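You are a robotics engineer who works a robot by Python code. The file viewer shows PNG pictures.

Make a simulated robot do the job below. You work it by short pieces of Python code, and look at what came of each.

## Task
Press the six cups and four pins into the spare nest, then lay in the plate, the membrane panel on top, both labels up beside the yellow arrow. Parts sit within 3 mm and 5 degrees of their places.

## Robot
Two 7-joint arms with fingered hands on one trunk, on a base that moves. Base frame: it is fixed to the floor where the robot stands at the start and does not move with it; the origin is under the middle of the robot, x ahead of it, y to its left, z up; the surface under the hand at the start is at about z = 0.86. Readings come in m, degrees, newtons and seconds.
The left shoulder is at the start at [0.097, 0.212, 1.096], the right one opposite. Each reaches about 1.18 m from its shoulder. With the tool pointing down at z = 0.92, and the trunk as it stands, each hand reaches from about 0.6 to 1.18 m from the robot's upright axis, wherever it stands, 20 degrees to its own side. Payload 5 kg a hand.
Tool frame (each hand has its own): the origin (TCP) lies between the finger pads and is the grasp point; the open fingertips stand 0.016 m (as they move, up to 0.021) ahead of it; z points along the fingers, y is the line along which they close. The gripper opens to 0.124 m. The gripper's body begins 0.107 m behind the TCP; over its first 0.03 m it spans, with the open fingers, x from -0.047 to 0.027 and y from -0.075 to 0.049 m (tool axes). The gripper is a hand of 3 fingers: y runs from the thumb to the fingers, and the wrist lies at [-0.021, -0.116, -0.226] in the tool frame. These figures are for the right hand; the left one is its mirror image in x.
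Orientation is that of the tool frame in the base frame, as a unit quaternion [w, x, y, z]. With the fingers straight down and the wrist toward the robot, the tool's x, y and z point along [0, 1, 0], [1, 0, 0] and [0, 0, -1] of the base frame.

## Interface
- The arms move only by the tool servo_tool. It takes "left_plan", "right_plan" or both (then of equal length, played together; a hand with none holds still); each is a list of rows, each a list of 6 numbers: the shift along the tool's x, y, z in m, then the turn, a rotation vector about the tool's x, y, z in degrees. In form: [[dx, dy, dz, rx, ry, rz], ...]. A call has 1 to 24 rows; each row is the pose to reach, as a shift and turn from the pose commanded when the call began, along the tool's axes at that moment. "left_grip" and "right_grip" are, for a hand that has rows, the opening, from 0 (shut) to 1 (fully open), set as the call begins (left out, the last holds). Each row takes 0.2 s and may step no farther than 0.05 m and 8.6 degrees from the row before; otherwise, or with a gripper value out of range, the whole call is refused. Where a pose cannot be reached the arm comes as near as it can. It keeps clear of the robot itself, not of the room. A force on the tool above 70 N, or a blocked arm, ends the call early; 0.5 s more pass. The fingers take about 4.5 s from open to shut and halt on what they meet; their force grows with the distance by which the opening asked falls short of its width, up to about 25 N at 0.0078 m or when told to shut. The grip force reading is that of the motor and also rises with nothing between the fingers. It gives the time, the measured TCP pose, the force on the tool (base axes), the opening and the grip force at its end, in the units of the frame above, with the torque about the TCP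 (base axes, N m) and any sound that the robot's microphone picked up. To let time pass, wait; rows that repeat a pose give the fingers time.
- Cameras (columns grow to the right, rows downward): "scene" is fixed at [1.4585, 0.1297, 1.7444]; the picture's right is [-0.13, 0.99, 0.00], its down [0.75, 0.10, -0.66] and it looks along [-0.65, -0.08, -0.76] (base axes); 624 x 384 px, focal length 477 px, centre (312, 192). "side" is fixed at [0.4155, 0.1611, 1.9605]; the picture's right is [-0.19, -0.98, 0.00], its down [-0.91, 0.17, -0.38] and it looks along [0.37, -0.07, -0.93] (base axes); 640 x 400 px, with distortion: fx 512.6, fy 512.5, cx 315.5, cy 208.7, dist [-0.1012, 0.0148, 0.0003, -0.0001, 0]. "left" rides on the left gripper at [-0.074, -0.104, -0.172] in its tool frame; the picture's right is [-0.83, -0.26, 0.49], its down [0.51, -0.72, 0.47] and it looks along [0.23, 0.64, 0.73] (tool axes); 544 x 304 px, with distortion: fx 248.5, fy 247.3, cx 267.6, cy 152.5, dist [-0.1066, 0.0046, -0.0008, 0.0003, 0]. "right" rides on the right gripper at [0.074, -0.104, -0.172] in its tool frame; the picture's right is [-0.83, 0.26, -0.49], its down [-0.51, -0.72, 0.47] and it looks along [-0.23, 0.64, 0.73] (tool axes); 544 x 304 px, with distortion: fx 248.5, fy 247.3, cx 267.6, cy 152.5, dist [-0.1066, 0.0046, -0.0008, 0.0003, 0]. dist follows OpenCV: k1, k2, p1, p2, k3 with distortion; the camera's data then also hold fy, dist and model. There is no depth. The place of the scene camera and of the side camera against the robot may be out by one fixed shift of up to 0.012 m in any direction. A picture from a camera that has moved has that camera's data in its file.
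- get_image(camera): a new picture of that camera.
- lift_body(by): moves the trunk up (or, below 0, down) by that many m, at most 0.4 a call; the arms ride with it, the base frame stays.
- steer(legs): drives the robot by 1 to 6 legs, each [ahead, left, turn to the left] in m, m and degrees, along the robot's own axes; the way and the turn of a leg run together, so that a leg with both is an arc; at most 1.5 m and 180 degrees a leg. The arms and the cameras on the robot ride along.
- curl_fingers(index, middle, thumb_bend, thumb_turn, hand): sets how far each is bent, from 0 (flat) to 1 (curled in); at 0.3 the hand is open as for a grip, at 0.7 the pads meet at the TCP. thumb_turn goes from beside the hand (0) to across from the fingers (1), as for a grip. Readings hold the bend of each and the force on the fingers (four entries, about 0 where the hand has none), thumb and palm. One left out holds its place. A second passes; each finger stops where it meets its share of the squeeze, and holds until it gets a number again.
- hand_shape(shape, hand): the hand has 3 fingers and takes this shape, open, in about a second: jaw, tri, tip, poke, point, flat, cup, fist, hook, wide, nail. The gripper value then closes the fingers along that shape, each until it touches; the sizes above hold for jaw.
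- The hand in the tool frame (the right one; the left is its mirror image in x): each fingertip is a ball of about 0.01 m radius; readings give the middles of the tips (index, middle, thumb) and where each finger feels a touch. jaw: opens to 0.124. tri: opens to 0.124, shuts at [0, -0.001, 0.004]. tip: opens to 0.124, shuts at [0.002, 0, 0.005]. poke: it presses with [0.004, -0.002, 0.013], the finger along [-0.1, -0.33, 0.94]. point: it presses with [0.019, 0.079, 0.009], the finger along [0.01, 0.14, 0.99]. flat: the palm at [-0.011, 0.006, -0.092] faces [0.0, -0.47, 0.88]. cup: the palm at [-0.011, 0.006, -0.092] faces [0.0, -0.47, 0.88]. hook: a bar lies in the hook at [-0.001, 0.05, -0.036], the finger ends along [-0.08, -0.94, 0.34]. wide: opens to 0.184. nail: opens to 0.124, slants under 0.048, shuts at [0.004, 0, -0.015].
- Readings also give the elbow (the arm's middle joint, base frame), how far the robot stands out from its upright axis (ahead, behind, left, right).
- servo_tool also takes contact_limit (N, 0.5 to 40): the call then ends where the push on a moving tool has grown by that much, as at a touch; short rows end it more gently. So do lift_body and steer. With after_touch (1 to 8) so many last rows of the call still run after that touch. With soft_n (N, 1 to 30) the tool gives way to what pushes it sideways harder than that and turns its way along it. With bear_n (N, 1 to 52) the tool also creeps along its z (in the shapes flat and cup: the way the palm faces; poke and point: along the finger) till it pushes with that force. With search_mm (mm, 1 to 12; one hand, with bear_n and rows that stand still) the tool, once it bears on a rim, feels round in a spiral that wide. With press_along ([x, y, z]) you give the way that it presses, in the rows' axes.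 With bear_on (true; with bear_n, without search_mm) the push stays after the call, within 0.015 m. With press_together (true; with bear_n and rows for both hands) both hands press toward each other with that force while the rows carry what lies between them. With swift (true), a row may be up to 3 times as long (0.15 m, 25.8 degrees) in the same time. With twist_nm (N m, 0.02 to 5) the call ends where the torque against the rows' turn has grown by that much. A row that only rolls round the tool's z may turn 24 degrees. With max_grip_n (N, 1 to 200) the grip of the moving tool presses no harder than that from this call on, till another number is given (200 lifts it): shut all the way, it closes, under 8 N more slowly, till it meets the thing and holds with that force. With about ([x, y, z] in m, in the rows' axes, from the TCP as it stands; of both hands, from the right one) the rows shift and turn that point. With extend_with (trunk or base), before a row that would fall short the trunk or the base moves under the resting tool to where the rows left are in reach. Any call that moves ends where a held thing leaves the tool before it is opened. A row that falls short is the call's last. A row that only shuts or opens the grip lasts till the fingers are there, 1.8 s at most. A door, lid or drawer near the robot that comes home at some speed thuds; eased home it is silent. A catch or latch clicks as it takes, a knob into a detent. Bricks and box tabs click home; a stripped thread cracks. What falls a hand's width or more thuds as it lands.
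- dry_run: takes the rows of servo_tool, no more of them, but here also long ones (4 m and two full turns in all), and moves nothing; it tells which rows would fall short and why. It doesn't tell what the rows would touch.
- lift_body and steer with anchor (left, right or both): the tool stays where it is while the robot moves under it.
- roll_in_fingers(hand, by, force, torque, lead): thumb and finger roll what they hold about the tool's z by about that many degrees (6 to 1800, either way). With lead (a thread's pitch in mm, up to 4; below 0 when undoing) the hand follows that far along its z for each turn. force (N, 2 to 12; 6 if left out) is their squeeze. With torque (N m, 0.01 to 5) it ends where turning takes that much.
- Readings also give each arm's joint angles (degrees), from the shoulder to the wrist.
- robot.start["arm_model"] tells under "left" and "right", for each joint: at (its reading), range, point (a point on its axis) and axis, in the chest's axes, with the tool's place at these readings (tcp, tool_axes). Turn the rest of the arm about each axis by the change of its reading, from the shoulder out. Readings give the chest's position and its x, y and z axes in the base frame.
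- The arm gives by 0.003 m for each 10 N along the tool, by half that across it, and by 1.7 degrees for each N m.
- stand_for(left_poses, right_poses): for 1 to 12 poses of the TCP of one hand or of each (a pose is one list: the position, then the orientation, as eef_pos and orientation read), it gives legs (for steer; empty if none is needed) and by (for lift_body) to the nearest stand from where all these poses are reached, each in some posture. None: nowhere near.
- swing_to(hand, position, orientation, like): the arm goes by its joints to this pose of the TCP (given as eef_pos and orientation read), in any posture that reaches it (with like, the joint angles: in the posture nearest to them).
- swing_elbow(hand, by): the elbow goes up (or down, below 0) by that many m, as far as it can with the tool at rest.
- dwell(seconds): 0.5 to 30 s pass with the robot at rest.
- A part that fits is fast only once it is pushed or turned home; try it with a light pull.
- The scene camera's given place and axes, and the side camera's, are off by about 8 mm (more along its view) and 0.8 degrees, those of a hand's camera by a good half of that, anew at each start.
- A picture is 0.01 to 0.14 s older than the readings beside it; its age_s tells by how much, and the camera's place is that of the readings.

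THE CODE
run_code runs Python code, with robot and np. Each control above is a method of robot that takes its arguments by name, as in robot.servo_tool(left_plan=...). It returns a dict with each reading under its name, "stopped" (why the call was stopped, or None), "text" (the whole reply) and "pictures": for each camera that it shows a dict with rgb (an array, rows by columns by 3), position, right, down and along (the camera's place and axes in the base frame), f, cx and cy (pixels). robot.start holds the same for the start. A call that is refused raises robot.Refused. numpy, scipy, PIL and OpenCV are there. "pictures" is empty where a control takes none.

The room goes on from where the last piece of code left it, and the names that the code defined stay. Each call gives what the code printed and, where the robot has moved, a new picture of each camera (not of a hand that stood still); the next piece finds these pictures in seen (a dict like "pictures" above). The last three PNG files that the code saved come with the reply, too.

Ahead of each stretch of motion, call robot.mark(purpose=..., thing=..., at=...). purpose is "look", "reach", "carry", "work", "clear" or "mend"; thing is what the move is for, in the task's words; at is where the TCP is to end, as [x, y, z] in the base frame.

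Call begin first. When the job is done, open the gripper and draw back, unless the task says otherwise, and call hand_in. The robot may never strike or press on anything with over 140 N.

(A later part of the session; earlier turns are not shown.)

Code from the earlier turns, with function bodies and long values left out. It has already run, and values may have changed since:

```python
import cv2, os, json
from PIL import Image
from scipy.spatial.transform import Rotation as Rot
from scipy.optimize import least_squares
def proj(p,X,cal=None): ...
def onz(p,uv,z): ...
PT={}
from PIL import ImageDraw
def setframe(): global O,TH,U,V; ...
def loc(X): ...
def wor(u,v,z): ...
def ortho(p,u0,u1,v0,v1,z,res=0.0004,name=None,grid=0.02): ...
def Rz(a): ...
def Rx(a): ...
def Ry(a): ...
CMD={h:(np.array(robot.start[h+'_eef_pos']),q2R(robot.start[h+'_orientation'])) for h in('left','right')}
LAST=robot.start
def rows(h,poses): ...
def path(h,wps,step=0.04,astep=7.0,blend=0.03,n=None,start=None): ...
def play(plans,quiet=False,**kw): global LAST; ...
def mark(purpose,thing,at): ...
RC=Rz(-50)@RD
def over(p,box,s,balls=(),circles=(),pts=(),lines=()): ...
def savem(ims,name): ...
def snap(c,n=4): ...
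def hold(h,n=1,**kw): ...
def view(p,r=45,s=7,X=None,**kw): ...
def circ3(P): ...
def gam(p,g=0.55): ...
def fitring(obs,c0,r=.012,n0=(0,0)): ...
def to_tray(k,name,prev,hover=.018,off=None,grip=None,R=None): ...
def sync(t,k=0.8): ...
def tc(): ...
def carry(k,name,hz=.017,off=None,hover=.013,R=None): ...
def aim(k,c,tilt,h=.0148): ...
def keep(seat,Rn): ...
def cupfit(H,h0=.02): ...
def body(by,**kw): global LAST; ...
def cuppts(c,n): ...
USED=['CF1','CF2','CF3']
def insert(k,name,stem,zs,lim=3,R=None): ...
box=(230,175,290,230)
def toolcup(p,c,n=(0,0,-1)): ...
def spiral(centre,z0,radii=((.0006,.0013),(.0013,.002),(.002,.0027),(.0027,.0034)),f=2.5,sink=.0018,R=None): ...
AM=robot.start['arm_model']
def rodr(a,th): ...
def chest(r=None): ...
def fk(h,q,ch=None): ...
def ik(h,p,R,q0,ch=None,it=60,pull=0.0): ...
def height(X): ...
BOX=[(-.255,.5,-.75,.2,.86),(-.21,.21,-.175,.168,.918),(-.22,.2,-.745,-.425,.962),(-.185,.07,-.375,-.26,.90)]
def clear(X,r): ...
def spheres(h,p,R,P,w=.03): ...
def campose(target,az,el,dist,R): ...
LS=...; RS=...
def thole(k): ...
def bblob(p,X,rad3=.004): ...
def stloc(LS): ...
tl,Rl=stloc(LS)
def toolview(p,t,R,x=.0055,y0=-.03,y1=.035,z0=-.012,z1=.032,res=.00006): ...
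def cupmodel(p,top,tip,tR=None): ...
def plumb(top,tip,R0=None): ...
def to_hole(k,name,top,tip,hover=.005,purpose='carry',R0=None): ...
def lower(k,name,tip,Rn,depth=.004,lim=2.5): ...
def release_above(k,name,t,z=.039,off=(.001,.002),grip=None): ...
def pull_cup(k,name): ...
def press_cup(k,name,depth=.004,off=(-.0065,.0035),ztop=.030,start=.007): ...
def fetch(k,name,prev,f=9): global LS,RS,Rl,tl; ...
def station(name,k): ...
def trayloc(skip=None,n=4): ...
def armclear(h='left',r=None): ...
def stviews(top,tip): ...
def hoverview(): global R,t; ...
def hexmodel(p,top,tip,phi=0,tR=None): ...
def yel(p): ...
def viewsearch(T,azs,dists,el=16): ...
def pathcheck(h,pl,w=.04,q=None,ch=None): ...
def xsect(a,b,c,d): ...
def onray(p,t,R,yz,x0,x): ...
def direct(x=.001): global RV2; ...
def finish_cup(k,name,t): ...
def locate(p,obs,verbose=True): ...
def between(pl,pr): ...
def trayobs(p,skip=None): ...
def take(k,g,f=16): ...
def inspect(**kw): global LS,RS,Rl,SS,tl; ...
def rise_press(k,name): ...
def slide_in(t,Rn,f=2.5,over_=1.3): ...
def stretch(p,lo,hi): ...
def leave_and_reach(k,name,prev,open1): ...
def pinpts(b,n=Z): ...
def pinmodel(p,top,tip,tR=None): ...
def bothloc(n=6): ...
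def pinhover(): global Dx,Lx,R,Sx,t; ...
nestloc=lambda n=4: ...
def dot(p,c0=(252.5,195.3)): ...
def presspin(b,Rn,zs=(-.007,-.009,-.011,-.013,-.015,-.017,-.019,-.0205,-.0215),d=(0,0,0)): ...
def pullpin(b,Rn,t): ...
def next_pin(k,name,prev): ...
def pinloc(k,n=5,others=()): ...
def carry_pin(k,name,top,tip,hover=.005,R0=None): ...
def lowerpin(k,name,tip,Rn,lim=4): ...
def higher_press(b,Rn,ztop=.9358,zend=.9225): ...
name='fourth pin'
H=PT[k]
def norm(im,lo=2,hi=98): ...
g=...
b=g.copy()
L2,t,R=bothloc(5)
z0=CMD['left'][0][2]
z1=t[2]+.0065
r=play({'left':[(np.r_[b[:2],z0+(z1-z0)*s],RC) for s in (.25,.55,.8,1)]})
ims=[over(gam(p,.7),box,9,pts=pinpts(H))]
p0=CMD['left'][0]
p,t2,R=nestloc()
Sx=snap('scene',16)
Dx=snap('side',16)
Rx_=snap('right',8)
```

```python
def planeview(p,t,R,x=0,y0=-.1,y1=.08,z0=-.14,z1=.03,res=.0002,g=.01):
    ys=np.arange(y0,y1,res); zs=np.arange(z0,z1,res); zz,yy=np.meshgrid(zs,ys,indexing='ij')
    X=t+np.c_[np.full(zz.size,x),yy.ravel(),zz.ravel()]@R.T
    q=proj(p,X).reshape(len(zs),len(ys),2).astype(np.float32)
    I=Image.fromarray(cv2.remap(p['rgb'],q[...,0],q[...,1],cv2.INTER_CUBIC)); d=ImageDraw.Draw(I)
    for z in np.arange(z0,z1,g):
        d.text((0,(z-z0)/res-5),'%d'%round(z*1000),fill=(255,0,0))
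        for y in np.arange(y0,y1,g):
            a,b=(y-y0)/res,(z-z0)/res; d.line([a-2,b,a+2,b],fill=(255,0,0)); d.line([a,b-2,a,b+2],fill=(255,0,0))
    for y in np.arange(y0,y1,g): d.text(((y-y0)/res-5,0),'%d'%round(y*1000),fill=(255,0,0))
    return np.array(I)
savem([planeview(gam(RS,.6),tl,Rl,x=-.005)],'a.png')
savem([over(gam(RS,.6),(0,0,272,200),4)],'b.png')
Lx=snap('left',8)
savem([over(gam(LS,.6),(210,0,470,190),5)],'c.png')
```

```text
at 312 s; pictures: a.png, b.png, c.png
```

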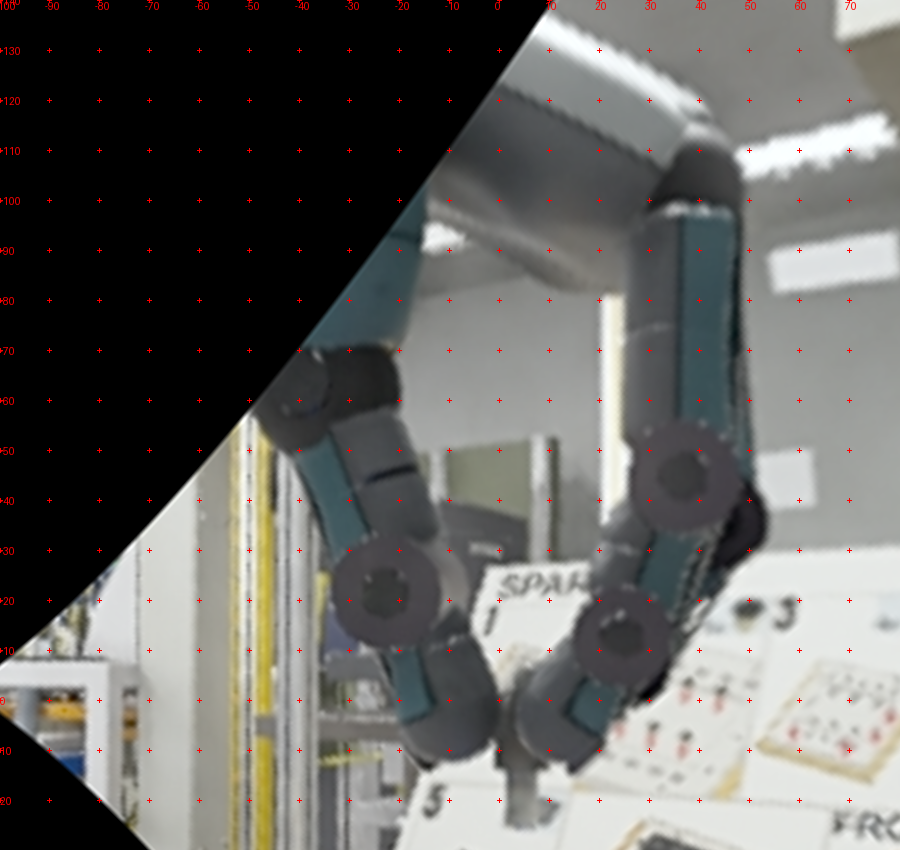

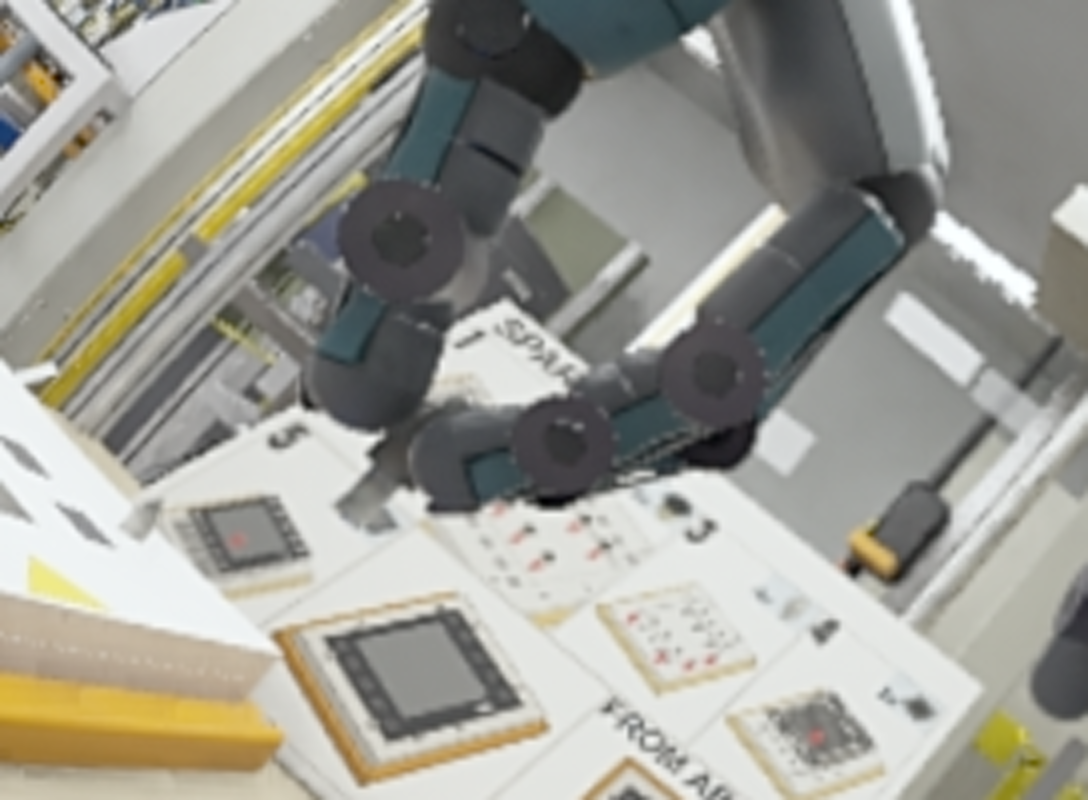

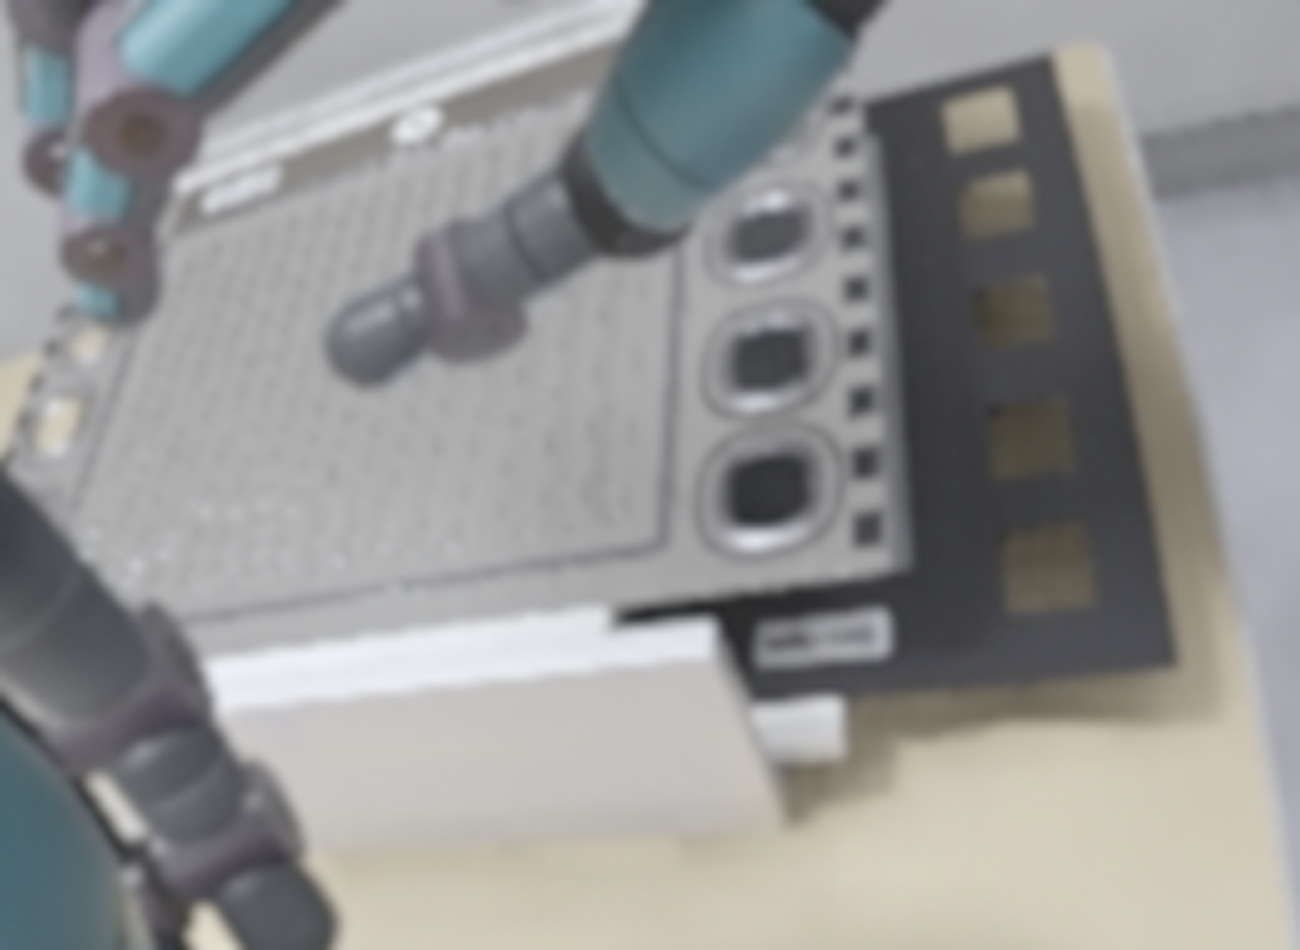

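```python
for uv in [(75,168),(273,165),(297,160),(487,108),(540,85),(600,118)]: print(uv,onz(Sx,uv,0.))
PSI=np.degrees(np.arctan2(U[1],U[0])); print(PSI)
RG0=np.array([[0,0,1.],[-1,0,0],[0,-1,0]])
def RG(al,psi=0,roll=0): return Rz(PSI+psi)@Rx(roll)@Ry(al)@RG0
print(RG(20,-PSI),np.linalg.det(RG0))
def jp(h,pl,q=None,every=3):
    q=np.array(LAST[h+'_joint angles'] if q is None else q); o=[]
    for i,(p,R) in enumerate(pl):
        q1,e,P=ik(h,p,R,q); C_,r_=spheres(h,p,R,P,.02); c=clear(C_,r_)
        if i%every==0 or i==len(pl)-1: print(i,p.round(3),q1.round(),'dq',np.abs(q1-q).max().round(),'e',round(e,4),'elbow',P[3].round(2),'clr',c[:8].min().round(3),c[8:].min().round(3))
        q=q1
    return q
pl=path('right',[(wor(-.2,-.58,1.06),RG(35)),(wor(-.19,-.58,.96),RG(20)),(wor(-.14,-.58,.953),RG(20)),(wor(-.14,-.58,1.04),RG(-20)),(wor(-.17,0,1.04),RG(-20)),(wor(-.16,0,.937),RG(52))],step=.04,blend=.02)
q=jp('right',pl)
```

```text
(75, 168) [-0.0378 -1.2963  0.    ]
(273, 165) [-0.189  -0.3068  0.    ]
(297, 160) [-0.2399 -0.192  -0.    ]
(487, 108) [-0.7864  0.806   0.    ]
(540, 85) [-1.0434  1.1368  0.    ]
(600, 118) [-0.778   1.4119 -0.    ]
9.861194644876495
[[ 0.     -0.342   0.9397]
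 [-1.      0.      0.    ]
 [ 0.     -0.9397 -0.342 ]] 1.0
0 [ 0.849 -0.078  1.071] [ 87.  47. -56. 118.  -9. -39.  61.] dq 1.0 e 0.0002 elbow [ 0.38 -0.54  0.98] clr 0.063 0.083
3 [ 0.833 -0.094  1.07 ] [ 98.  55. -67. 117.   2. -25.  48.] dq 5.0 e 0.0 elbow [ 0.36 -0.59  1.05] clr 0.067 0.1
6 [ 0.816 -0.112  1.068] [121.  61. -92. 116.  18. -11.  28.] dq 10.0 e 0.0001 elbow [ 0.35 -0.61  1.16] clr 0.075 0.124
9 [ 0.799 -0.131  1.067] [ 156.   57. -130.  114.   28.    3.   17.] dq 12.0 e 0.0001 elbow [ 0.34 -0.6   1.3 ] clr 0.081 0.151
12 [ 0.782 -0.149  1.066] [ 170.   49. -147.  112.    8.   14.   27.] dq 16.0 e 0.0056 elbow [ 0.33 -0.56  1.39] clr 0.077 0.173
15 [ 0.764 -0.167  1.064] [ 170.   47. -147.  110.  -19.   23.   39.] dq 7.0 e 0.0317 elbow [ 0.34 -0.55  1.39] clr 0.067 0.173
18 [ 0.747 -0.185  1.063] [ 170.   44. -147.  108.  -36.   32.   40.] dq 6.0 e 0.056 elbow [ 0.35 -0.53  1.41] clr 0.058 0.172
21 [ 0.73  -0.204  1.061] [ 170.   41. -147.  110.  -54.   39.   43.] dq 7.0 e 0.0768 elbow [ 0.36 -0.51  1.42] clr 0.052 0.164
24 [ 0.713 -0.222  1.059] [ 168.   51. -129.  120.  -81.   64.   53.] dq 21.0 e 0.0 elbow [ 0.33 -0.57  1.37] clr 0.047 0.231
27 [ 0.734 -0.219  0.958] [ 158.   53. -135.  127. -117.   51.   74.] dq 11.0 e 0.0 elbow [ 0.35 -0.58  1.32] clr -0.057 0.119
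30 [ 0.771 -0.213  0.983] [ 153.   54. -133.  127. -138.   49.   86.] dq 11.0 e 0.0 elbow [ 0.36 -0.58  1.3 ] clr -0.044 0.103
33 [ 0.771 -0.213  1.028] [  98.   63.  -74.  132. -164.   60.   73.] dq 55.0 e 0.0002 elbow [ 0.31 -0.62  1.07] clr -0.016 0.104
36 [ 0.751 -0.127  1.04 ] [  99.   60.  -74.  134. -164.   69.   78.] dq 46.0 e 0.0572 elbow [ 0.34 -0.57  0.95] clr -0.011 0.122
39 [ 0.725 -0.012  1.04 ] [ 164.    8. -147.  133. -164.   74.  149.] dq 6.0 e 0.0012 elbow [ 0.46 -0.26  1.45] clr 0.021 0.126
42 [0.699 0.103 1.04 ] [ 161.   -3. -137.  127. -152.   78.  147.] dq 4.0 e 0.0 elbow [ 0.47 -0.16  1.44] clr 0.059 0.159
45 [0.673 0.218 1.04 ] [ 160.  -13. -128.  118. -141.   80.  144.] dq 3.0 e 0.0 elbow [ 0.47 -0.07  1.42] clr 0.039 0.155
48 [0.647 0.333 1.04 ] [ 156.  -23. -122.  106. -135.   82.  137.] dq 5.0 e 0.0002 elbow [0.45 0.   1.39] clr 0.041 0.159
51 [0.644 0.354 1.016] [ 152.  -19. -115.  102. -123.   74.  124.] dq 5.0 e 0.0 elbow [ 0.48 -0.03  1.37] clr 0.026 0.173
54 [0.647 0.355 0.986] [ 148.  -15. -110.   95. -104.   69.  106.] dq 7.0 e 0.0 elbow [ 0.5  -0.06  1.35] clr 0.012 0.177
57 [0.65  0.355 0.957] [ 141.  -13. -105.   84.  -85.   72.   87.] dq 6.0 e 0.0 elbow [ 0.52 -0.07  1.3 ] clr -0.01 0.17
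60 [0.652 0.355 0.937] [ 136.  -14. -102.   75.  -74.   79.   76.] dq 2.0 e 0.0003 elbow [ 0.53 -0.06  1.26] clr -0.024 0.163
at 312 s; pictures: none, as the robot has not moved
```

```python
def ik_el(h,p,R,q0,ez):
    lo,hi=np.array(AM[h]['range']).T
    def res(q):
        t,Rt,P,A=fk(h,q); return np.r_[p-t,.3*Rot.from_matrix(R@Rt.T).as_rotvec(),.05*(P[3][2]-ez)]
    s=least_squares(res,np.clip(q0,lo+.1,hi-.1),bounds=(lo,hi)); return s.x,np.linalg.norm(s.fun[:6])
A0=(wor(-.19,-.58,.96),RG(20))
for ez in (.98,1.08):
    qa,e=ik_el('right',*A0,[98,63,-74,132,16,-60,-107],ez); print(qa.round(),e)
    pl=path('right',[(wor(-.14,-.58,.953),RG(20)),(wor(-.14,-.58,1.04),RG(-20)),(wor(-.17,0,1.04),RG(-20)),(wor(-.16,0,.937),RG(52))],step=.04,blend=.02,start=A0)
    q=jp('right',pl,qa)
dr=robot.dry_run(right_plan=[[0,0,-.01,0,0,0]]); print(dr)
```

```text
[  81.   53.  -43.  129.   52.  -92. -132.] 1.4729262555185235e-13
0 [ 0.733 -0.219  0.958] [  82.   52.  -44.  127.   52.  -92. -133.] dq 2.0 e 0.0001 elbow [ 0.34 -0.57  0.98] clr -0.057 0.119
3 [ 0.771 -0.213  0.979] [  79.   52.  -44.  127.   41.  -82. -133.] dq 6.0 e 0.0 elbow [ 0.34 -0.57  0.97] clr -0.047 0.102
6 [ 0.771 -0.213  1.025] [  72.   54.  -41.  131.   20.  -67. -127.] dq 8.0 e 0.0 elbow [ 0.3  -0.59  0.95] clr -0.017 0.105
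9 [ 0.753 -0.136  1.04 ] [  71.   44.  -45.  134.    6.  -72. -125.] dq 5.0 e 0.0 elbow [ 0.33 -0.53  0.9 ] clr -0.011 0.105
12 [ 0.727 -0.02   1.04 ] [  74.   29.  -53.  133.   -4.  -85. -125.] dq 5.0 e 0.0 elbow [ 0.39 -0.42  0.86] clr 0.014 0.122
15 [0.701 0.096 1.04 ] [  77.   15.  -61.  128.  -13.  -93. -125.] dq 5.0 e 0.0 elbow [ 0.43 -0.3   0.84] clr 0.059 0.153
18 [0.674 0.213 1.04 ] [  79.    1.  -68.  119.  -20.  -98. -123.] dq 4.0 e 0.0 elbow [ 0.44 -0.19  0.84] clr 0.038 0.143
21 [0.648 0.329 1.04 ] [  80.  -12.  -73.  106.  -24.  -99. -120.] dq 5.0 e 0.0 elbow [ 0.44 -0.08  0.86] clr 0.041 0.132
24 [0.644 0.354 1.017] [  78.  -19.  -66.  102.  -14. -106. -125.] dq 4.0 e 0.0 elbow [ 0.42 -0.03  0.87] clr 0.026 0.143
27 [0.647 0.355 0.987] [  79.  -23.  -57.   95.    0. -115. -128.] dq 6.0 e 0.0062 elbow [0.41 0.   0.88] clr 0.013 0.143
30 [0.65  0.355 0.957] [  99.  -17.  -65.   85.   46. -113. -107.] dq 4.0 e 0.0 elbow [ 0.51 -0.04  1.  ] clr -0.01 0.107
33 [0.652 0.355 0.937] [ 101.  -19.  -62.   75.   57. -115. -110.] dq 2.0 e 0.0 elbow [ 0.5  -0.03  1.01] clr -0.024 0.115
[ 101.   61.  -68.  129.   57.  -80. -124.] 3.7555803279131096e-14
0 [ 0.733 -0.219  0.958] [ 101.   60.  -68.  127.   57.  -80. -125.] dq 2.0 e 0.0001 elbow [ 0.34 -0.61  1.08] clr -0.057 0.119
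3 [ 0.771 -0.213  0.979] [  99.   59.  -68.  127.   45.  -72. -122.] dq 7.0 e 0.0 elbow [ 0.34 -0.61  1.07] clr -0.047 0.102
6 [ 0.771 -0.213  1.025] [  92.   62.  -67.  131.   19.  -62. -112.] dq 9.0 e 0.0 elbow [ 0.31 -0.62  1.05] clr -0.017 0.105
9 [ 0.753 -0.136  1.04 ] [  90.   53.  -68.  134.    6.  -70. -107.] dq 6.0 e 0.0 elbow [ 0.36 -0.57  1.01] clr -0.011 0.105
12 [ 0.727 -0.02   1.04 ] [  92.   37.  -72.  133.    0.  -85. -108.] dq 5.0 e 0.0 elbow [ 0.44 -0.47  0.97] clr 0.014 0.122
15 [0.701 0.096 1.04 ] [  93.   21.  -76.  128.   -5.  -96. -108.] dq 5.0 e 0.0 elbow [ 0.49 -0.35  0.94] clr 0.059 0.141
18 [0.674 0.213 1.04 ] [  94.    6.  -79.  119.   -8. -102. -107.] dq 5.0 e 0.0 elbow [ 0.51 -0.22  0.94] clr 0.038 0.103
21 [0.648 0.329 1.04 ] [  94.   -9.  -82.  106.  -11. -104. -105.] dq 5.0 e 0.0 elbow [ 0.5  -0.1   0.95] clr 0.041 0.097
24 [0.644 0.354 1.017] [  92.  -14.  -74.  102.    2. -108. -110.] dq 5.0 e 0.0 elbow [ 0.48 -0.06  0.94] clr 0.026 0.102
27 [0.647 0.355 0.987] [  89.  -18.  -64.   95.   16. -115. -115.] dq 4.0 e 0.0 elbow [ 0.47 -0.03  0.93] clr 0.013 0.109
30 [0.65  0.355 0.957] [  98.  -18.  -63.   85.   43. -115. -109.] dq 8.0 e 0.0 elbow [ 0.5  -0.04  0.99] clr -0.01 0.113
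33 [0.652 0.355 0.937] [ 101.  -19.  -62.   75.   57. -115. -110.] dq 2.0 e 0.0001 elbow [ 0.5  -0.03  1.01] clr -0.024 0.115
{'stopped': None, 'text': 'every row is in reach\nright fingertips at the last pose, as now bent (base frame): [[0.854, -0.06, 1.098], [0.862, -0.081, 1.102], [0.83, -0.087, 1.049]]', 'every row is in reach': '', 'right fingertips at the last pose, as now bent (base frame)': [[0.854, -0.06, 1.098], [0.862, -0.081, 1.102], [0.83, -0.087, 1.049]], 'pictures': {}}
at 312 s; pictures: scene, side
```

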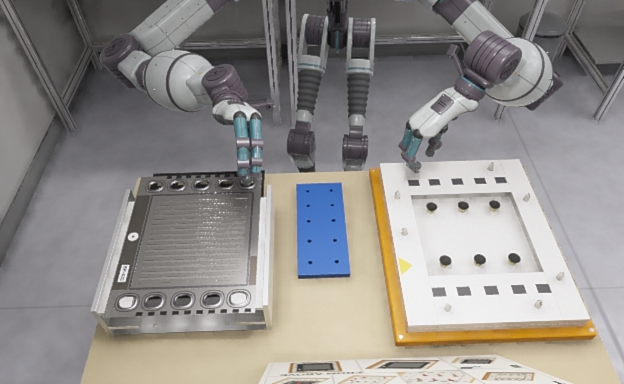

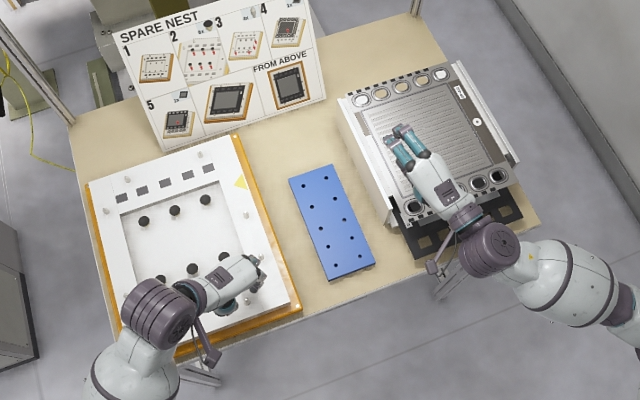

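```python
print(robot.start['chest position'],robot.start['chest axes'],robot.start['trunk travel left (down, up)'],LAST['chest position'],LAST['chest axes'],LAST['trunk travel left (down, up)'])
_chest=chest; CH=None
def chest(r=None): return CH if (CH is not None and r is None) else _chest(r)
c0,R0_=_chest(robot.start); c1,R1_=_chest()
def chest_up(by):
    s=by/(c1[2]-c0[2]); return c1+(c1-c0)*s, Rot.from_rotvec(Rot.from_matrix(R1_@R0_.T).as_rotvec()*s).as_matrix()@R1_
for by in (.12,.18):
    CH=chest_up(by); print(by,CH)
    qa,e=ik_el('right',*A0,[98,63,-74,132,16,-60,-107],.98+by); print(qa.round(),e)
    pl=path('right',[(wor(-.14,-.58,.953),RG(20)),(wor(-.14,-.58,1.04),RG(-20)),(wor(-.17,0,1.04),RG(-20)),(wor(-.16,0,.937),RG(52))],step=.04,blend=.02,start=A0)
    q=jp('right',pl,qa,6)
CH=None
```

```text
[0.0801, 0.0002, 1.1067] [[0.812, 0.0, -0.5836], [0.0, 1.0, 0.0], [0.5836, 0.0, 0.812]] [-0.285, 0.279] [0.0695, 0.0002, 1.1722] [[0.8456, 0.0001, -0.5339], [0.0, 1.0, 0.0001], [0.5339, -0.0001, 0.8456]] [-0.356, 0.208]
0.12 (array([0.0501, 0.0002, 1.2922]), array([[ 0.8991, -0.    ,  0.4379],
       [ 0.0002,  1.    , -0.0003],
       [-0.4379,  0.0003,  0.8991]]))
[  74.   56.  -58.  124.   43.  -76. -129.] 3.107422261097723e-11
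0 [ 0.733 -0.219  0.958] [  74.   55.  -58.  122.   43.  -76. -130.] dq 2.0 e 0.0001 elbow [ 0.3  -0.59  1.1 ] clr -0.057 0.119
6 [ 0.771 -0.213  1.025] [  63.   56.  -55.  124.    6.  -55. -116.] dq 9.0 e 0.0 elbow [ 0.26 -0.59  1.06] clr -0.017 0.105
12 [ 0.727 -0.02   1.04 ] [  62.   33.  -61.  125.  -14.  -72. -116.] dq 5.0 e 0.0 elbow [ 0.33 -0.44  0.95] clr 0.014 0.122
18 [0.674 0.213 1.04 ] [  64.    5.  -71.  112.  -27.  -85. -118.] dq 4.0 e 0.0 elbow [ 0.37 -0.22  0.91] clr 0.038 0.155
24 [0.644 0.354 1.017] [  63.  -14.  -69.   97.  -20.  -94. -122.] dq 5.0 e 0.0 elbow [ 0.35 -0.06  0.93] clr 0.026 0.173
30 [0.65  0.355 0.957] [  69.  -23.  -53.   81.   12. -113. -129.] dq 9.0 e 0.0 elbow [0.38 0.   0.98] clr -0.01 0.168
33 [0.652 0.355 0.937] [  76.  -23.  -53.   70.   30. -115. -125.] dq 3.0 e 0.0 elbow [0.41 0.   1.03] clr -0.024 0.156
0.18 (array([0.0404, 0.0002, 1.3522]), array([[ 0.9218, -0.0001,  0.3879],
       [ 0.0003,  1.    , -0.0004],
       [-0.3879,  0.0004,  0.9218]]))
[  72.   56.  -67.  119.   39.  -69. -126.] 2.4753812199157585e-09
0 [ 0.733 -0.219  0.958] [  72.   55.  -67.  117.   39.  -69. -127.] dq 2.0 e 0.0001 elbow [ 0.3  -0.58  1.16] clr -0.057 0.119
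6 [ 0.771 -0.213  1.025] [  60.   55.  -61.  119.   -1.  -51. -110.] dq 10.0 e 0.0 elbow [ 0.26 -0.58  1.12] clr -0.017 0.105
12 [ 0.727 -0.02   1.04 ] [  58.   33.  -65.  120.  -20.  -67. -111.] dq 4.0 e 0.0 elbow [ 0.31 -0.45  1.01] clr 0.014 0.122
18 [0.674 0.213 1.04 ] [  58.    7.  -73.  107.  -30.  -80. -113.] dq 4.0 e 0.0 elbow [ 0.35 -0.23  0.96] clr 0.038 0.155
24 [0.644 0.354 1.017] [  58.  -12.  -71.   92.  -21.  -89. -119.] dq 6.0 e 0.0 elbow [ 0.33 -0.08  0.97] clr 0.026 0.173
30 [0.65  0.355 0.957] [  61.  -23.  -52.   77.    7. -107. -132.] dq 4.0 e 0.0 elbow [0.34 0.   1.02] clr -0.01 0.17
33 [0.652 0.355 0.937] [  69.  -23.  -52.   66.   25. -110. -129.] dq 3.0 e 0.0 elbow [0.38 0.   1.06] clr -0.024 0.163
at 312 s; pictures: none, as the robot has not moved
```

```python
for by,ez in ((0,1.05),(.12,1.05),(.12,1.15),(.17,1.12)):
    CH=chest_up(by); print(by)
    qa,e=ik_el('left',*A0,[70,10,-70,112,16,-80,-120],ez); print(qa.round(),e)
    pl=path('left',[(wor(-.14,-.58,.953),RG(20)),(wor(-.14,-.58,1.04),RG(-20)),(wor(-.17,0,1.04),RG(-20)),(wor(-.16,0,.937),RG(52))],step=.04,blend=.02,start=A0)
    q=jp('left',pl,qa,6)
CH=None; print(LAST['left_joint angles'])
```

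```text
0
[ 108.   -2.  -78.   95.   42. -109.  -86.] 1.906803365794298e-11
0 [ 0.733 -0.219  0.958] [ 108.   -2.  -78.   94.   42. -108.  -87.] dq 1.0 e 0.0002 elbow [0.55 0.16 1.05] clr -0.057 0.097
6 [ 0.771 -0.213  1.025] [ 115.   -1.  -92.   97.   18. -106.  -81.] dq 5.0 e 0.0 elbow [0.56 0.17 1.1 ] clr -0.017 0.104
12 [ 0.727 -0.02   1.04 ] [ 117.   21.  -97.  123.   11. -110.  -78.] dq 5.0 e 0.0 elbow [0.54 0.35 1.12] clr 0.014 0.111
18 [0.674 0.213 1.04 ] [ 119.   55. -103.  143.    5.  -96.  -80.] dq 6.0 e 0.0 elbow [0.39 0.58 1.14] clr 0.038 0.155
24 [0.644 0.354 1.017] [123.  80. -99. 144.  28. -74. -95.] dq 11.0 e 0.0089 elbow [0.21 0.68 1.16] clr 0.026 0.167
30 [0.65  0.355 0.957] [ 130.   72.  -95.  127.   80.  -84. -115.] dq 7.0 e 0.0 elbow [0.27 0.66 1.18] clr -0.01 0.17
33 [0.652 0.355 0.937] [ 129.   68.  -95.  118.   92.  -89. -120.] dq 2.0 e 0.0002 elbow [0.3  0.64 1.18] clr -0.024 0.163
0.12
[  85.   -3.  -74.   90.   24. -105.  -95.] 4.994630197654055e-09
0 [ 0.733 -0.219  0.958] [  86.   -3.  -74.   89.   24. -104.  -96.] dq 1.0 e 0.0002 elbow [0.48 0.16 1.05] clr -0.057 0.119
6 [ 0.771 -0.213  1.025] [  91.   -1.  -88.   90.   -1. -100.  -88.] dq 5.0 e 0.0 elbow [0.5  0.17 1.08] clr -0.017 0.104
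12 [ 0.727 -0.02   1.04 ] [  92.   22.  -93.  116.   -8. -103.  -85.] dq 5.0 e 0.0 elbow [0.48 0.36 1.09] clr 0.014 0.111
18 [0.674 0.213 1.04 ] [ 91.  54. -96. 134. -12. -91. -82.] dq 6.0 e 0.0 elbow [0.35 0.58 1.15] clr 0.038 0.155
24 [0.644 0.354 1.017] [ 96.  76. -96. 138.   9. -71. -87.] dq 11.0 e 0.0 elbow [0.21 0.67 1.23] clr 0.026 0.173
30 [0.65  0.355 0.957] [ 106.   70.  -92.  123.   67.  -76. -114.] dq 8.0 e 0.0 elbow [0.26 0.65 1.25] clr -0.01 0.17
33 [0.652 0.355 0.937] [ 107.   66.  -92.  114.   82.  -82. -121.] dq 2.0 e 0.0 elbow [0.29 0.63 1.25] clr -0.024 0.163
0.12
[100.  -1. -89.  90.  41. -96. -81.] 1.7428126321345146e-11
0 [ 0.733 -0.219  0.958] [100.  -1. -89.  89.  41. -95. -82.] dq 1.0 e 0.0002 elbow [0.53 0.17 1.15] clr -0.057 0.119
6 [ 0.771 -0.213  1.025] [ 105.   -2. -103.   90.   16.  -98.  -73.] dq 5.0 e 0.0 elbow [0.53 0.16 1.19] clr -0.017 0.104
12 [ 0.727 -0.02   1.04 ] [ 109.   19. -111.  116.    6. -104.  -67.] dq 4.0 e 0.0 elbow [0.53 0.33 1.21] clr 0.014 0.111
18 [0.674 0.213 1.04 ] [ 114.   49. -122.  134.   -6.  -93.  -66.] dq 6.0 e 0.0 elbow [0.41 0.55 1.25] clr 0.038 0.155
24 [0.644 0.354 1.017] [ 125.   73. -128.  138.    8.  -69.  -78.] dq 10.0 e 0.0 elbow [0.24 0.66 1.29] clr 0.026 0.173
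30 [0.65  0.355 0.957] [ 136.   66. -127.  123.   72.  -64. -109.] dq 10.0 e 0.0 elbow [0.28 0.64 1.34] clr -0.01 0.17
33 [0.652 0.355 0.937] [ 135.   61. -127.  114.   90.  -68. -120.] dq 3.0 e 0.0 elbow [0.32 0.62 1.35] clr -0.024 0.163
0.17
[ 86.  -1. -83.  87.  29. -97. -89.] 3.0127550085925924e-13
0 [ 0.733 -0.219  0.958] [ 86.  -1. -83.  86.  29. -96. -90.] dq 1.0 e 0.0002 elbow [0.49 0.17 1.12] clr -0.057 0.119
6 [ 0.771 -0.213  1.025] [ 91.  -2. -96.  86.   3. -96. -80.] dq 6.0 e 0.0 elbow [0.5  0.16 1.15] clr -0.017 0.104
12 [ 0.727 -0.02   1.04 ] [  93.   21. -102.  111.   -6. -101.  -75.] dq 5.0 e 0.0 elbow [0.49 0.35 1.17] clr 0.014 0.111
18 [0.674 0.213 1.04 ] [  95.   51. -109.  130.  -14.  -90.  -72.] dq 5.0 e 0.0 elbow [0.37 0.56 1.22] clr 0.038 0.155
24 [0.644 0.354 1.017] [ 102.   72. -112.  134.    2.  -69.  -79.] dq 10.0 e 0.0 elbow [0.23 0.66 1.29] clr 0.026 0.173
30 [0.65  0.355 0.957] [ 114.   67. -110.  120.   65.  -67. -110.] dq 10.0 e 0.0 elbow [0.28 0.64 1.32] clr -0.01 0.17
33 [0.652 0.355 0.937] [ 114.   63. -110.  111.   82.  -71. -120.] dq 2.0 e 0.0 elbow [0.31 0.62 1.33] clr -0.024 0.163
[69.8, 51.4, -16.1, 118.3, 77.9, -90.2, -7.1]
at 312 s; pictures: none, as the robot has not moved
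```

```python
mark('reach','plate',wor(-.141,-.549,.954))
r=body(.16); print(r['left_joint angles'],r['right_joint angles'],r['chest axes'],r['trunk travel left (down, up)'])
```

```text
t=314.5 left pos[0.6541 0.2671 1.129 ] err[  1.0362  -1.2741 158.5842] rot[-0.04  0.11  0.24] F[0.7, 0.0, 0.0] T[0.0, 0.0, -0.03] w=0.0295 gf=0.1 ff=[0.0, 0.0, 0.0, 0.0, 0.1, 0.0] stop=None
t=314.5 right pos[ 0.8492 -0.076   1.2294] err[ -1.451   -0.2653 158.3709] rot[-0.02 -0.05  0.02] F[0.4, -0.1, -0.3] T[-0.01, 0.04, 0.01] w=0.041 gf=0.0 ff=[0.0, 0.0, 0.0, 0.0, 0.0, 0.0] stop=None
[0.2773, 0.5805, 1.1327] [0.3328, -0.4382, 1.0259] [0.0224, 0.0003, 1.3368]
[60.8, 52.4, -25.0, 111.5, 78.6, -85.1, -9.6] [56.7, 30.7, -32.5, 110.6, 5.2, -34.8, 29.0] [[0.9561, 0.0, -0.2931], [0.0, 1.0, -0.0001], [0.2931, 0.0001, 0.9561]] [-0.516, 0.048]
at 314 s; pictures: scene, right, left, side
```

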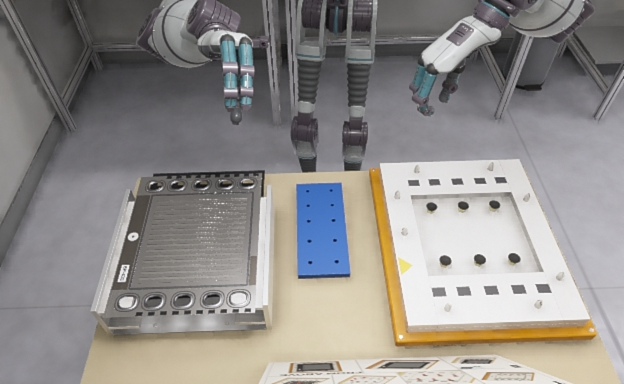

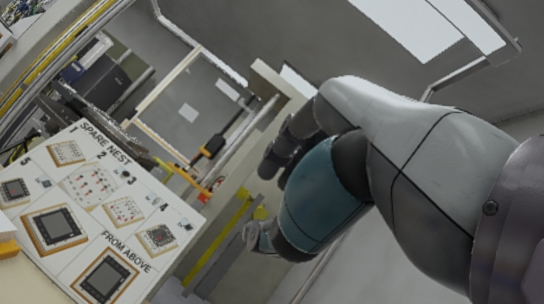

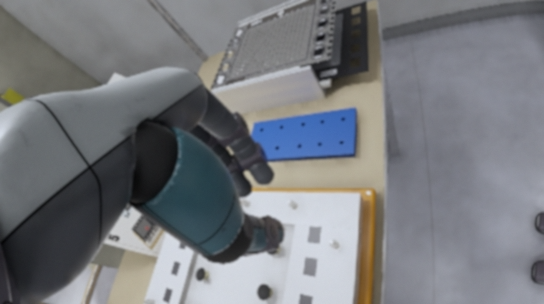

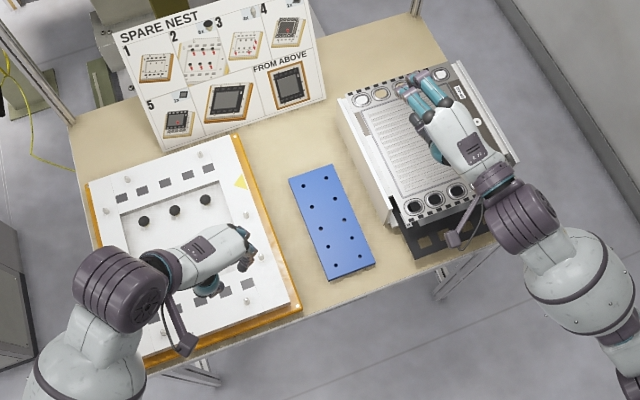

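```python
BGS=snap('scene',16); BGD=snap('side',16); BGL=snap('left',8)
im=ortho(BGS,-.24,.21,-.76,-.41,.9533,res=.0005,grid=.02)
im2=ortho(BGS,-.24,.21,-.19,.18,.9148,res=.0005,grid=.02)
savem([im,im2],'a.png')
def jpath(h,q1,p1,R1,n,ease=None):
    q0=np.array(LAST[h+'_joint angles']); s=np.arange(1,n+1)/n; s=(ease or (lambda s:s-np.sin(2*np.pi*s)/(2*np.pi)*.75))(s)
    a,A=fk(h,q0)[:2]; dp=CMD[h][0]-a; dR=Rot.from_matrix(CMD[h][1]@A.T).as_rotvec(); out=[]
    for u in s:
        p,R=fk(h,q0+(q1-q0)*u)[:2]; out.append((p+dp*(1-u),Rot.from_rotvec(dR*(1-u)).as_matrix()@R))
    out[-1]=(p1,R1); return out
def steps(h,pl):
    W=[CMD[h]]+pl; print(h,len(pl),'max step',max(np.linalg.norm(b[0]-a[0]) for a,b in zip(W,W[1:])).round(3),max(np.degrees(Rot.from_matrix(a[1].T@b[1]).magnitude()) for a,b in zip(W,W[1:])).round(1))
PR=(wor(-.28,-.80,1.03),RG(20,5)); PL=(wor(-.19,-.549,.975),RG(22))
qr,e=ik_el('right',*PR,[72,56,-67,119,39,-69,-126],1.10); print(qr.round(),e)
ql,e=ik_el('left',*PL,[86,-1,-83,87,29,-97,-89],1.13); print(ql.round(),e)
pr=jpath('right',qr,*PR,32); pl=jpath('left',ql,*PL,32); steps('right',pr); steps('left',pl)
jp('right',pr); jp('left',pl); print(between(pl,pr).round(2))
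```

```text
[  22.   61.   -1.  117.   60.  -75. -170.] 3.347312880812761e-12
[ 82.   2. -81.  89.  33. -98. -90.] 5.714841149510404e-09
right 32 max step 0.031 10.0
left 32 max step 0.028 7.4
0 [ 0.85  -0.081  1.226] [ 57.  31. -33. 111.   5. -35.  28.] dq 1.0 e 0.0001 elbow [ 0.33 -0.44  1.03] clr 0.218 0.197
3 [ 0.851 -0.103  1.21 ] [ 57.  34. -34. 111.   5. -36.  26.] dq 1.0 e 0.0002 elbow [ 0.33 -0.46  1.04] clr 0.205 0.2
6 [ 0.85  -0.143  1.183] [ 58.  40. -38. 111.   6. -38.  21.] dq 2.0 e 0.0 elbow [ 0.31 -0.5   1.06] clr 0.183 0.208
9 [ 0.841 -0.206  1.144] [ 61.  48. -45. 112.   8. -40.  12.] dq 4.0 e 0.0 elbow [ 0.29 -0.55  1.11] clr 0.151 0.202
12 [ 0.82  -0.285  1.102] [ 67.  59. -55. 113.  14. -40.  -6.] dq 7.0 e 0.0 elbow [ 0.26 -0.6   1.17] clr 0.118 0.186
15 [ 0.788 -0.361  1.07 ] [ 75.  68. -68. 114.  25. -39. -33.] dq 10.0 e 0.0 elbow [ 0.23 -0.64  1.23] clr 0.074 0.181
18 [ 0.754 -0.414  1.051] [ 82.  74. -79. 115.  38. -39. -69.] dq 12.0 e 0.0 elbow [ 0.19 -0.66  1.27] clr 0.04 0.19
21 [ 0.723 -0.441  1.041] [  87.   79.  -85.  116.   51.  -41. -103.] dq 11.0 e 0.0 elbow [ 0.16 -0.67  1.29] clr 0.04 0.207
24 [ 0.699 -0.451  1.035] [  90.   82.  -87.  117.   60.  -43. -129.] dq 7.0 e 0.0 elbow [ 0.14 -0.68  1.3 ] clr 0.053 0.225
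27 [ 0.682 -0.453  1.032] [  91.   84.  -88.  117.   65.  -46. -145.] dq 4.0 e 0.0003 elbow [ 0.13 -0.68  1.31] clr 0.064 0.236
30 [ 0.673 -0.453  1.03 ] [  91.   84.  -88.  117.   68.  -47. -153.] dq 2.0 e 0.0001 elbow [ 0.12 -0.68  1.31] clr 0.071 0.243
31 [ 0.671 -0.453  1.03 ] [  91.   85.  -88.  117.   69.  -47. -155.] dq 2.0 e 0.0001 elbow [ 0.12 -0.68  1.31] clr 0.073 0.245
0 [0.656 0.264 1.126] [ 61.  52. -25. 111.  78. -85. -10.] dq 1.0 e 0.0 elbow [0.28 0.58 1.13] clr 0.183 0.293
3 [0.662 0.253 1.113] [ 62.  50. -27. 111.  77. -85. -13.] dq 1.0 e 0.0001 elbow [0.29 0.57 1.13] clr 0.169 0.284
6 [0.673 0.231 1.091] [ 63.  48. -31. 109.  74. -86. -18.] dq 2.0 e 0.0002 elbow [0.31 0.55 1.12] clr 0.146 0.266
9 [0.689 0.191 1.057] [ 66.  43. -37. 107.  70. -87. -26.] dq 3.0 e 0.0 elbow [0.33 0.52 1.11] clr 0.112 0.243
12 [0.705 0.131 1.019] [ 69.  36. -46. 104.  64. -88. -36.] dq 4.0 e 0.0 elbow [0.37 0.47 1.1 ] clr 0.086 0.216
15 [0.718 0.056 0.988] [ 73.  28. -56. 101.  58. -89. -49.] dq 4.0 e 0.0 elbow [0.41 0.41 1.11] clr 0.05 0.196
18 [ 0.725 -0.021  0.97 ] [ 78.  21. -66.  97.  51. -91. -61.] dq 4.0 e 0.0 elbow [0.45 0.35 1.12] clr -0.017 0.15
21 [ 0.725 -0.09   0.966] [ 81.  14. -75.  94.  46. -92. -71.] dq 3.0 e 0.0 elbow [0.47 0.29 1.13] clr -0.045 0.134
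24 [ 0.723 -0.14   0.968] [ 84.   8. -81.  92.  43. -93. -78.] dq 2.0 e 0.0003 elbow [0.49 0.25 1.15] clr -0.045 0.133
27 [ 0.719 -0.17   0.972] [ 86.   5. -85.  90.  41. -94. -82.] dq 1.0 e 0.0001 elbow [0.49 0.22 1.16] clr -0.042 0.137
30 [ 0.717 -0.187  0.974] [ 87.   3. -87.  90.  40. -94. -85.] dq 1.0 e 0.0 elbow [0.49 0.2  1.17] clr -0.04 0.14
31 [ 0.716 -0.191  0.975] [ 87.   3. -88.  89.  39. -94. -85.] dq 1.0 e 0.0 elbow [0.49 0.2  1.17] clr -0.04 0.141
[0.27 0.27 0.27 0.27 0.27 0.27 0.27 0.28 0.28 0.27 0.27 0.26 0.25 0.25 0.24 0.23 0.23 0.23 0.22 0.22 0.22 0.21 0.2  0.18 0.17 0.16 0.15 0.15 0.14 0.14 0.13
 0.13]
at 314 s; pictures: a.png
```

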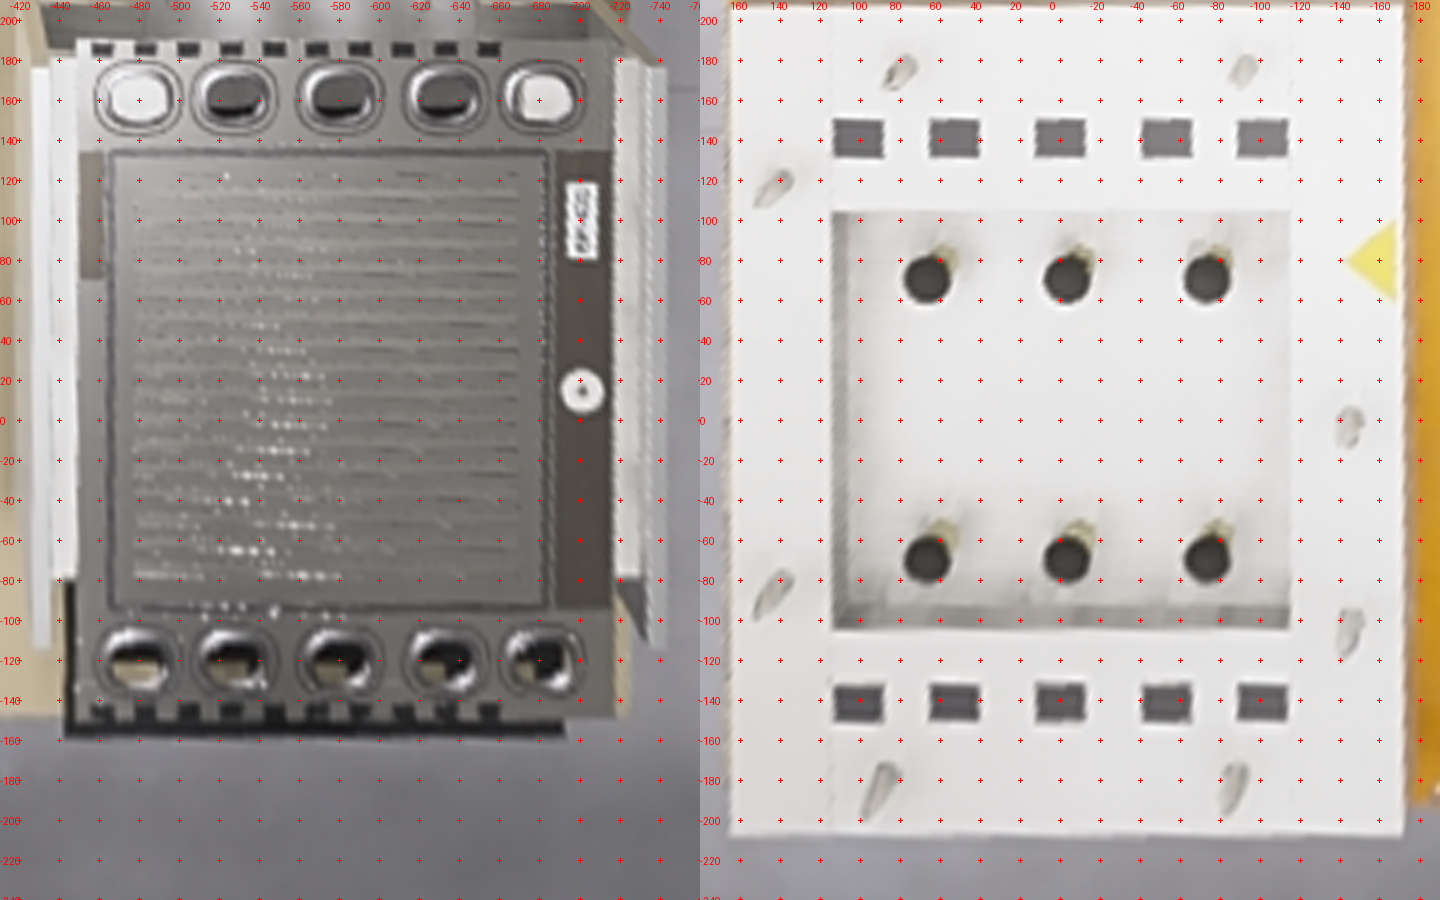

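```python
BOX[2]=(-.151,.2,-.745,-.425,.962); BOX.append((-.218,-.1,-.725,-.445,.897)); BOX[1]=(-.21,.21,-.175,.168,.937)
PR=(wor(-.28,-.79,1.03),RG(15,10)); PL=(wor(-.185,-.549,.966),RG(12))
qr,e=ik_el('right',*PR,[72,56,-67,119,39,-69,-126],1.22); print(qr.round(),e)
ql,e=ik_el('left',*PL,[86,-1,-83,87,29,-97,-89],1.16); print(ql.round(),e)
n=40; ss=np.arange(1,n+1)/n; ez=ss-np.sin(2*np.pi*ss)/(2*np.pi)*.75
pr=[(p+[0,0,.03*np.sin(np.pi*u)],R) for (p,R),u in zip(jpath('right',qr,*PR,n),ez)]
pl=[(p+[0,0,.075*np.sin(np.pi*u**1.3)],R) for (p,R),u in zip(jpath('left',ql,*PL,n),ez)]
steps('right',pr); steps('left',pl)
jp('right',pr,every=5); jp('left',pl,every=3); print(between(pl,pr).round(2))
print(robot.dry_run(left_plan=rows('left',pl[1::2]),right_plan=rows('right',pr[1::2]))['text'])
```

```text
[  21.   77.  -13.  118.   67.  -51. -167.] 7.822390677479398e-09
[ 86.   2. -92.  90.  29. -94. -82.] 1.6788027119569354e-11
right 40 max step 0.024 7.9
left 40 max step 0.021 6.1
0 [ 0.849 -0.08   1.227] [ 57.  31. -33. 111.   5. -35.  29.] dq 1.0 e 0.0 elbow [ 0.33 -0.44  1.03] clr 0.218 0.244
5 [ 0.849 -0.111  1.206] [ 58.  36. -35. 111.   6. -36.  25.] dq 1.0 e 0.0002 elbow [ 0.32 -0.48  1.05] clr 0.201 0.243
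10 [ 0.841 -0.177  1.167] [ 60.  46. -42. 112.   9. -36.  15.] dq 3.0 e 0.0 elbow [ 0.3  -0.54  1.1 ] clr 0.171 0.232
15 [ 0.815 -0.278  1.119] [ 68.  61. -56. 114.  15. -35.  -6.] dq 6.0 e 0.0 elbow [ 0.25 -0.61  1.18] clr 0.135 0.227
20 [ 0.772 -0.374  1.084] [ 80.  73. -75. 116.  29. -32. -46.] dq 9.0 e 0.0 elbow [ 0.2  -0.66  1.26] clr 0.085 0.239
25 [ 0.729 -0.428  1.061] [ 89.  80. -87. 117.  48. -32. -96.] dq 10.0 e 0.0 elbow [ 0.15 -0.68  1.3 ] clr 0.077 0.263
30 [ 0.696 -0.443  1.044] [  92.   84.  -91.  117.   61.  -35. -134.] dq 6.0 e 0.0 elbow [ 0.12 -0.68  1.31] clr 0.102 0.283
35 [ 0.677 -0.444  1.034] [  93.   86.  -92.  118.   67.  -38. -153.] dq 3.0 e 0.0001 elbow [ 0.11 -0.69  1.31] clr 0.116 0.293
39 [ 0.669 -0.443  1.03 ] [  93.   86.  -92.  118.   69.  -39. -160.] dq 2.0 e 0.0 elbow [ 0.11 -0.69  1.31] clr 0.117 0.296
0 [0.655 0.265 1.127] [ 61.  52. -25. 112.  78. -85. -10.] dq 0.0 e 0.0 elbow [0.28 0.58 1.13] clr 0.165 0.277
3 [0.66  0.256 1.119] [ 62.  51. -27. 111.  77. -86. -12.] dq 1.0 e 0.0 elbow [0.29 0.57 1.13] clr 0.156 0.27
6 [0.668 0.241 1.108] [ 63.  49. -29. 110.  75. -86. -14.] dq 1.0 e 0.0001 elbow [0.3  0.56 1.13] clr 0.145 0.261
9 [0.678 0.215 1.094] [ 66.  46. -33. 109.  73. -88. -18.] dq 2.0 e 0.0002 elbow [0.32 0.54 1.12] clr 0.129 0.246
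12 [0.691 0.176 1.078] [ 69.  41. -39. 107.  69. -90. -24.] dq 2.0 e 0.0 elbow [0.35 0.51 1.12] clr 0.117 0.226
15 [0.704 0.125 1.065] [ 73.  35. -46. 105.  65. -92. -32.] dq 3.0 e 0.0 elbow [0.39 0.47 1.12] clr 0.122 0.205
18 [0.714 0.065 1.054] [ 77.  29. -54. 103.  60. -94. -41.] dq 3.0 e 0.0 elbow [0.43 0.42 1.13] clr 0.104 0.194
21 [0.721 0.003 1.042] [ 81.  23. -62. 101.  54. -95. -51.] dq 3.0 e 0.0 elbow [0.46 0.37 1.15] clr 0.051 0.192
24 [ 0.725 -0.055  1.025] [ 84.  17. -71.  99.  48. -95. -60.] dq 3.0 e 0.0 elbow [0.48 0.32 1.16] clr 0.02 0.196
27 [ 0.725 -0.103  1.006] [ 86.  12. -79.  96.  42. -95. -67.] dq 3.0 e 0.0 elbow [0.49 0.28 1.17] clr 0.007 0.194
30 [ 0.725 -0.14   0.989] [ 87.   8. -86.  94.  38. -94. -73.] dq 2.0 e 0.0002 elbow [0.49 0.24 1.17] clr 0.007 0.184
33 [ 0.723 -0.165  0.978] [ 88.   5. -90.  92.  34. -93. -76.] dq 1.0 e 0.0001 elbow [0.49 0.22 1.17] clr 0.011 0.18
36 [ 0.722 -0.18   0.97 ] [ 88.   3. -93.  91.  32. -93. -78.] dq 1.0 e 0.0 elbow [0.5  0.2  1.18] clr 0.014 0.18
39 [ 0.721 -0.19   0.966] [ 89.   2. -95.  90.  31. -92. -79.] dq 1.0 e 0.0 elbow [0.5  0.19 1.18] clr 0.011 0.177
[0.27 0.27 0.27 0.27 0.27 0.27 0.27 0.27 0.28 0.27 0.27 0.26 0.26 0.25 0.24 0.24 0.23 0.23 0.22 0.22 0.22 0.21 0.21 0.21 0.21 0.21 0.21 0.2  0.19 0.18 0.17
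 0.16 0.15 0.15 0.14 0.14 0.14 0.14 0.14 0.13]
every row is in reach
left fingertips at the last pose, as now bent (base frame): [[0.72, -0.18, 0.942], [0.724, -0.204, 0.942], [0.731, -0.187, 0.992]]
right fingertips at the last pose, as now bent (base frame): [[0.67, -0.452, 1.002], [0.663, -0.431, 1.002], [0.681, -0.44, 1.061]]
at 314 s; pictures: scene, side
```

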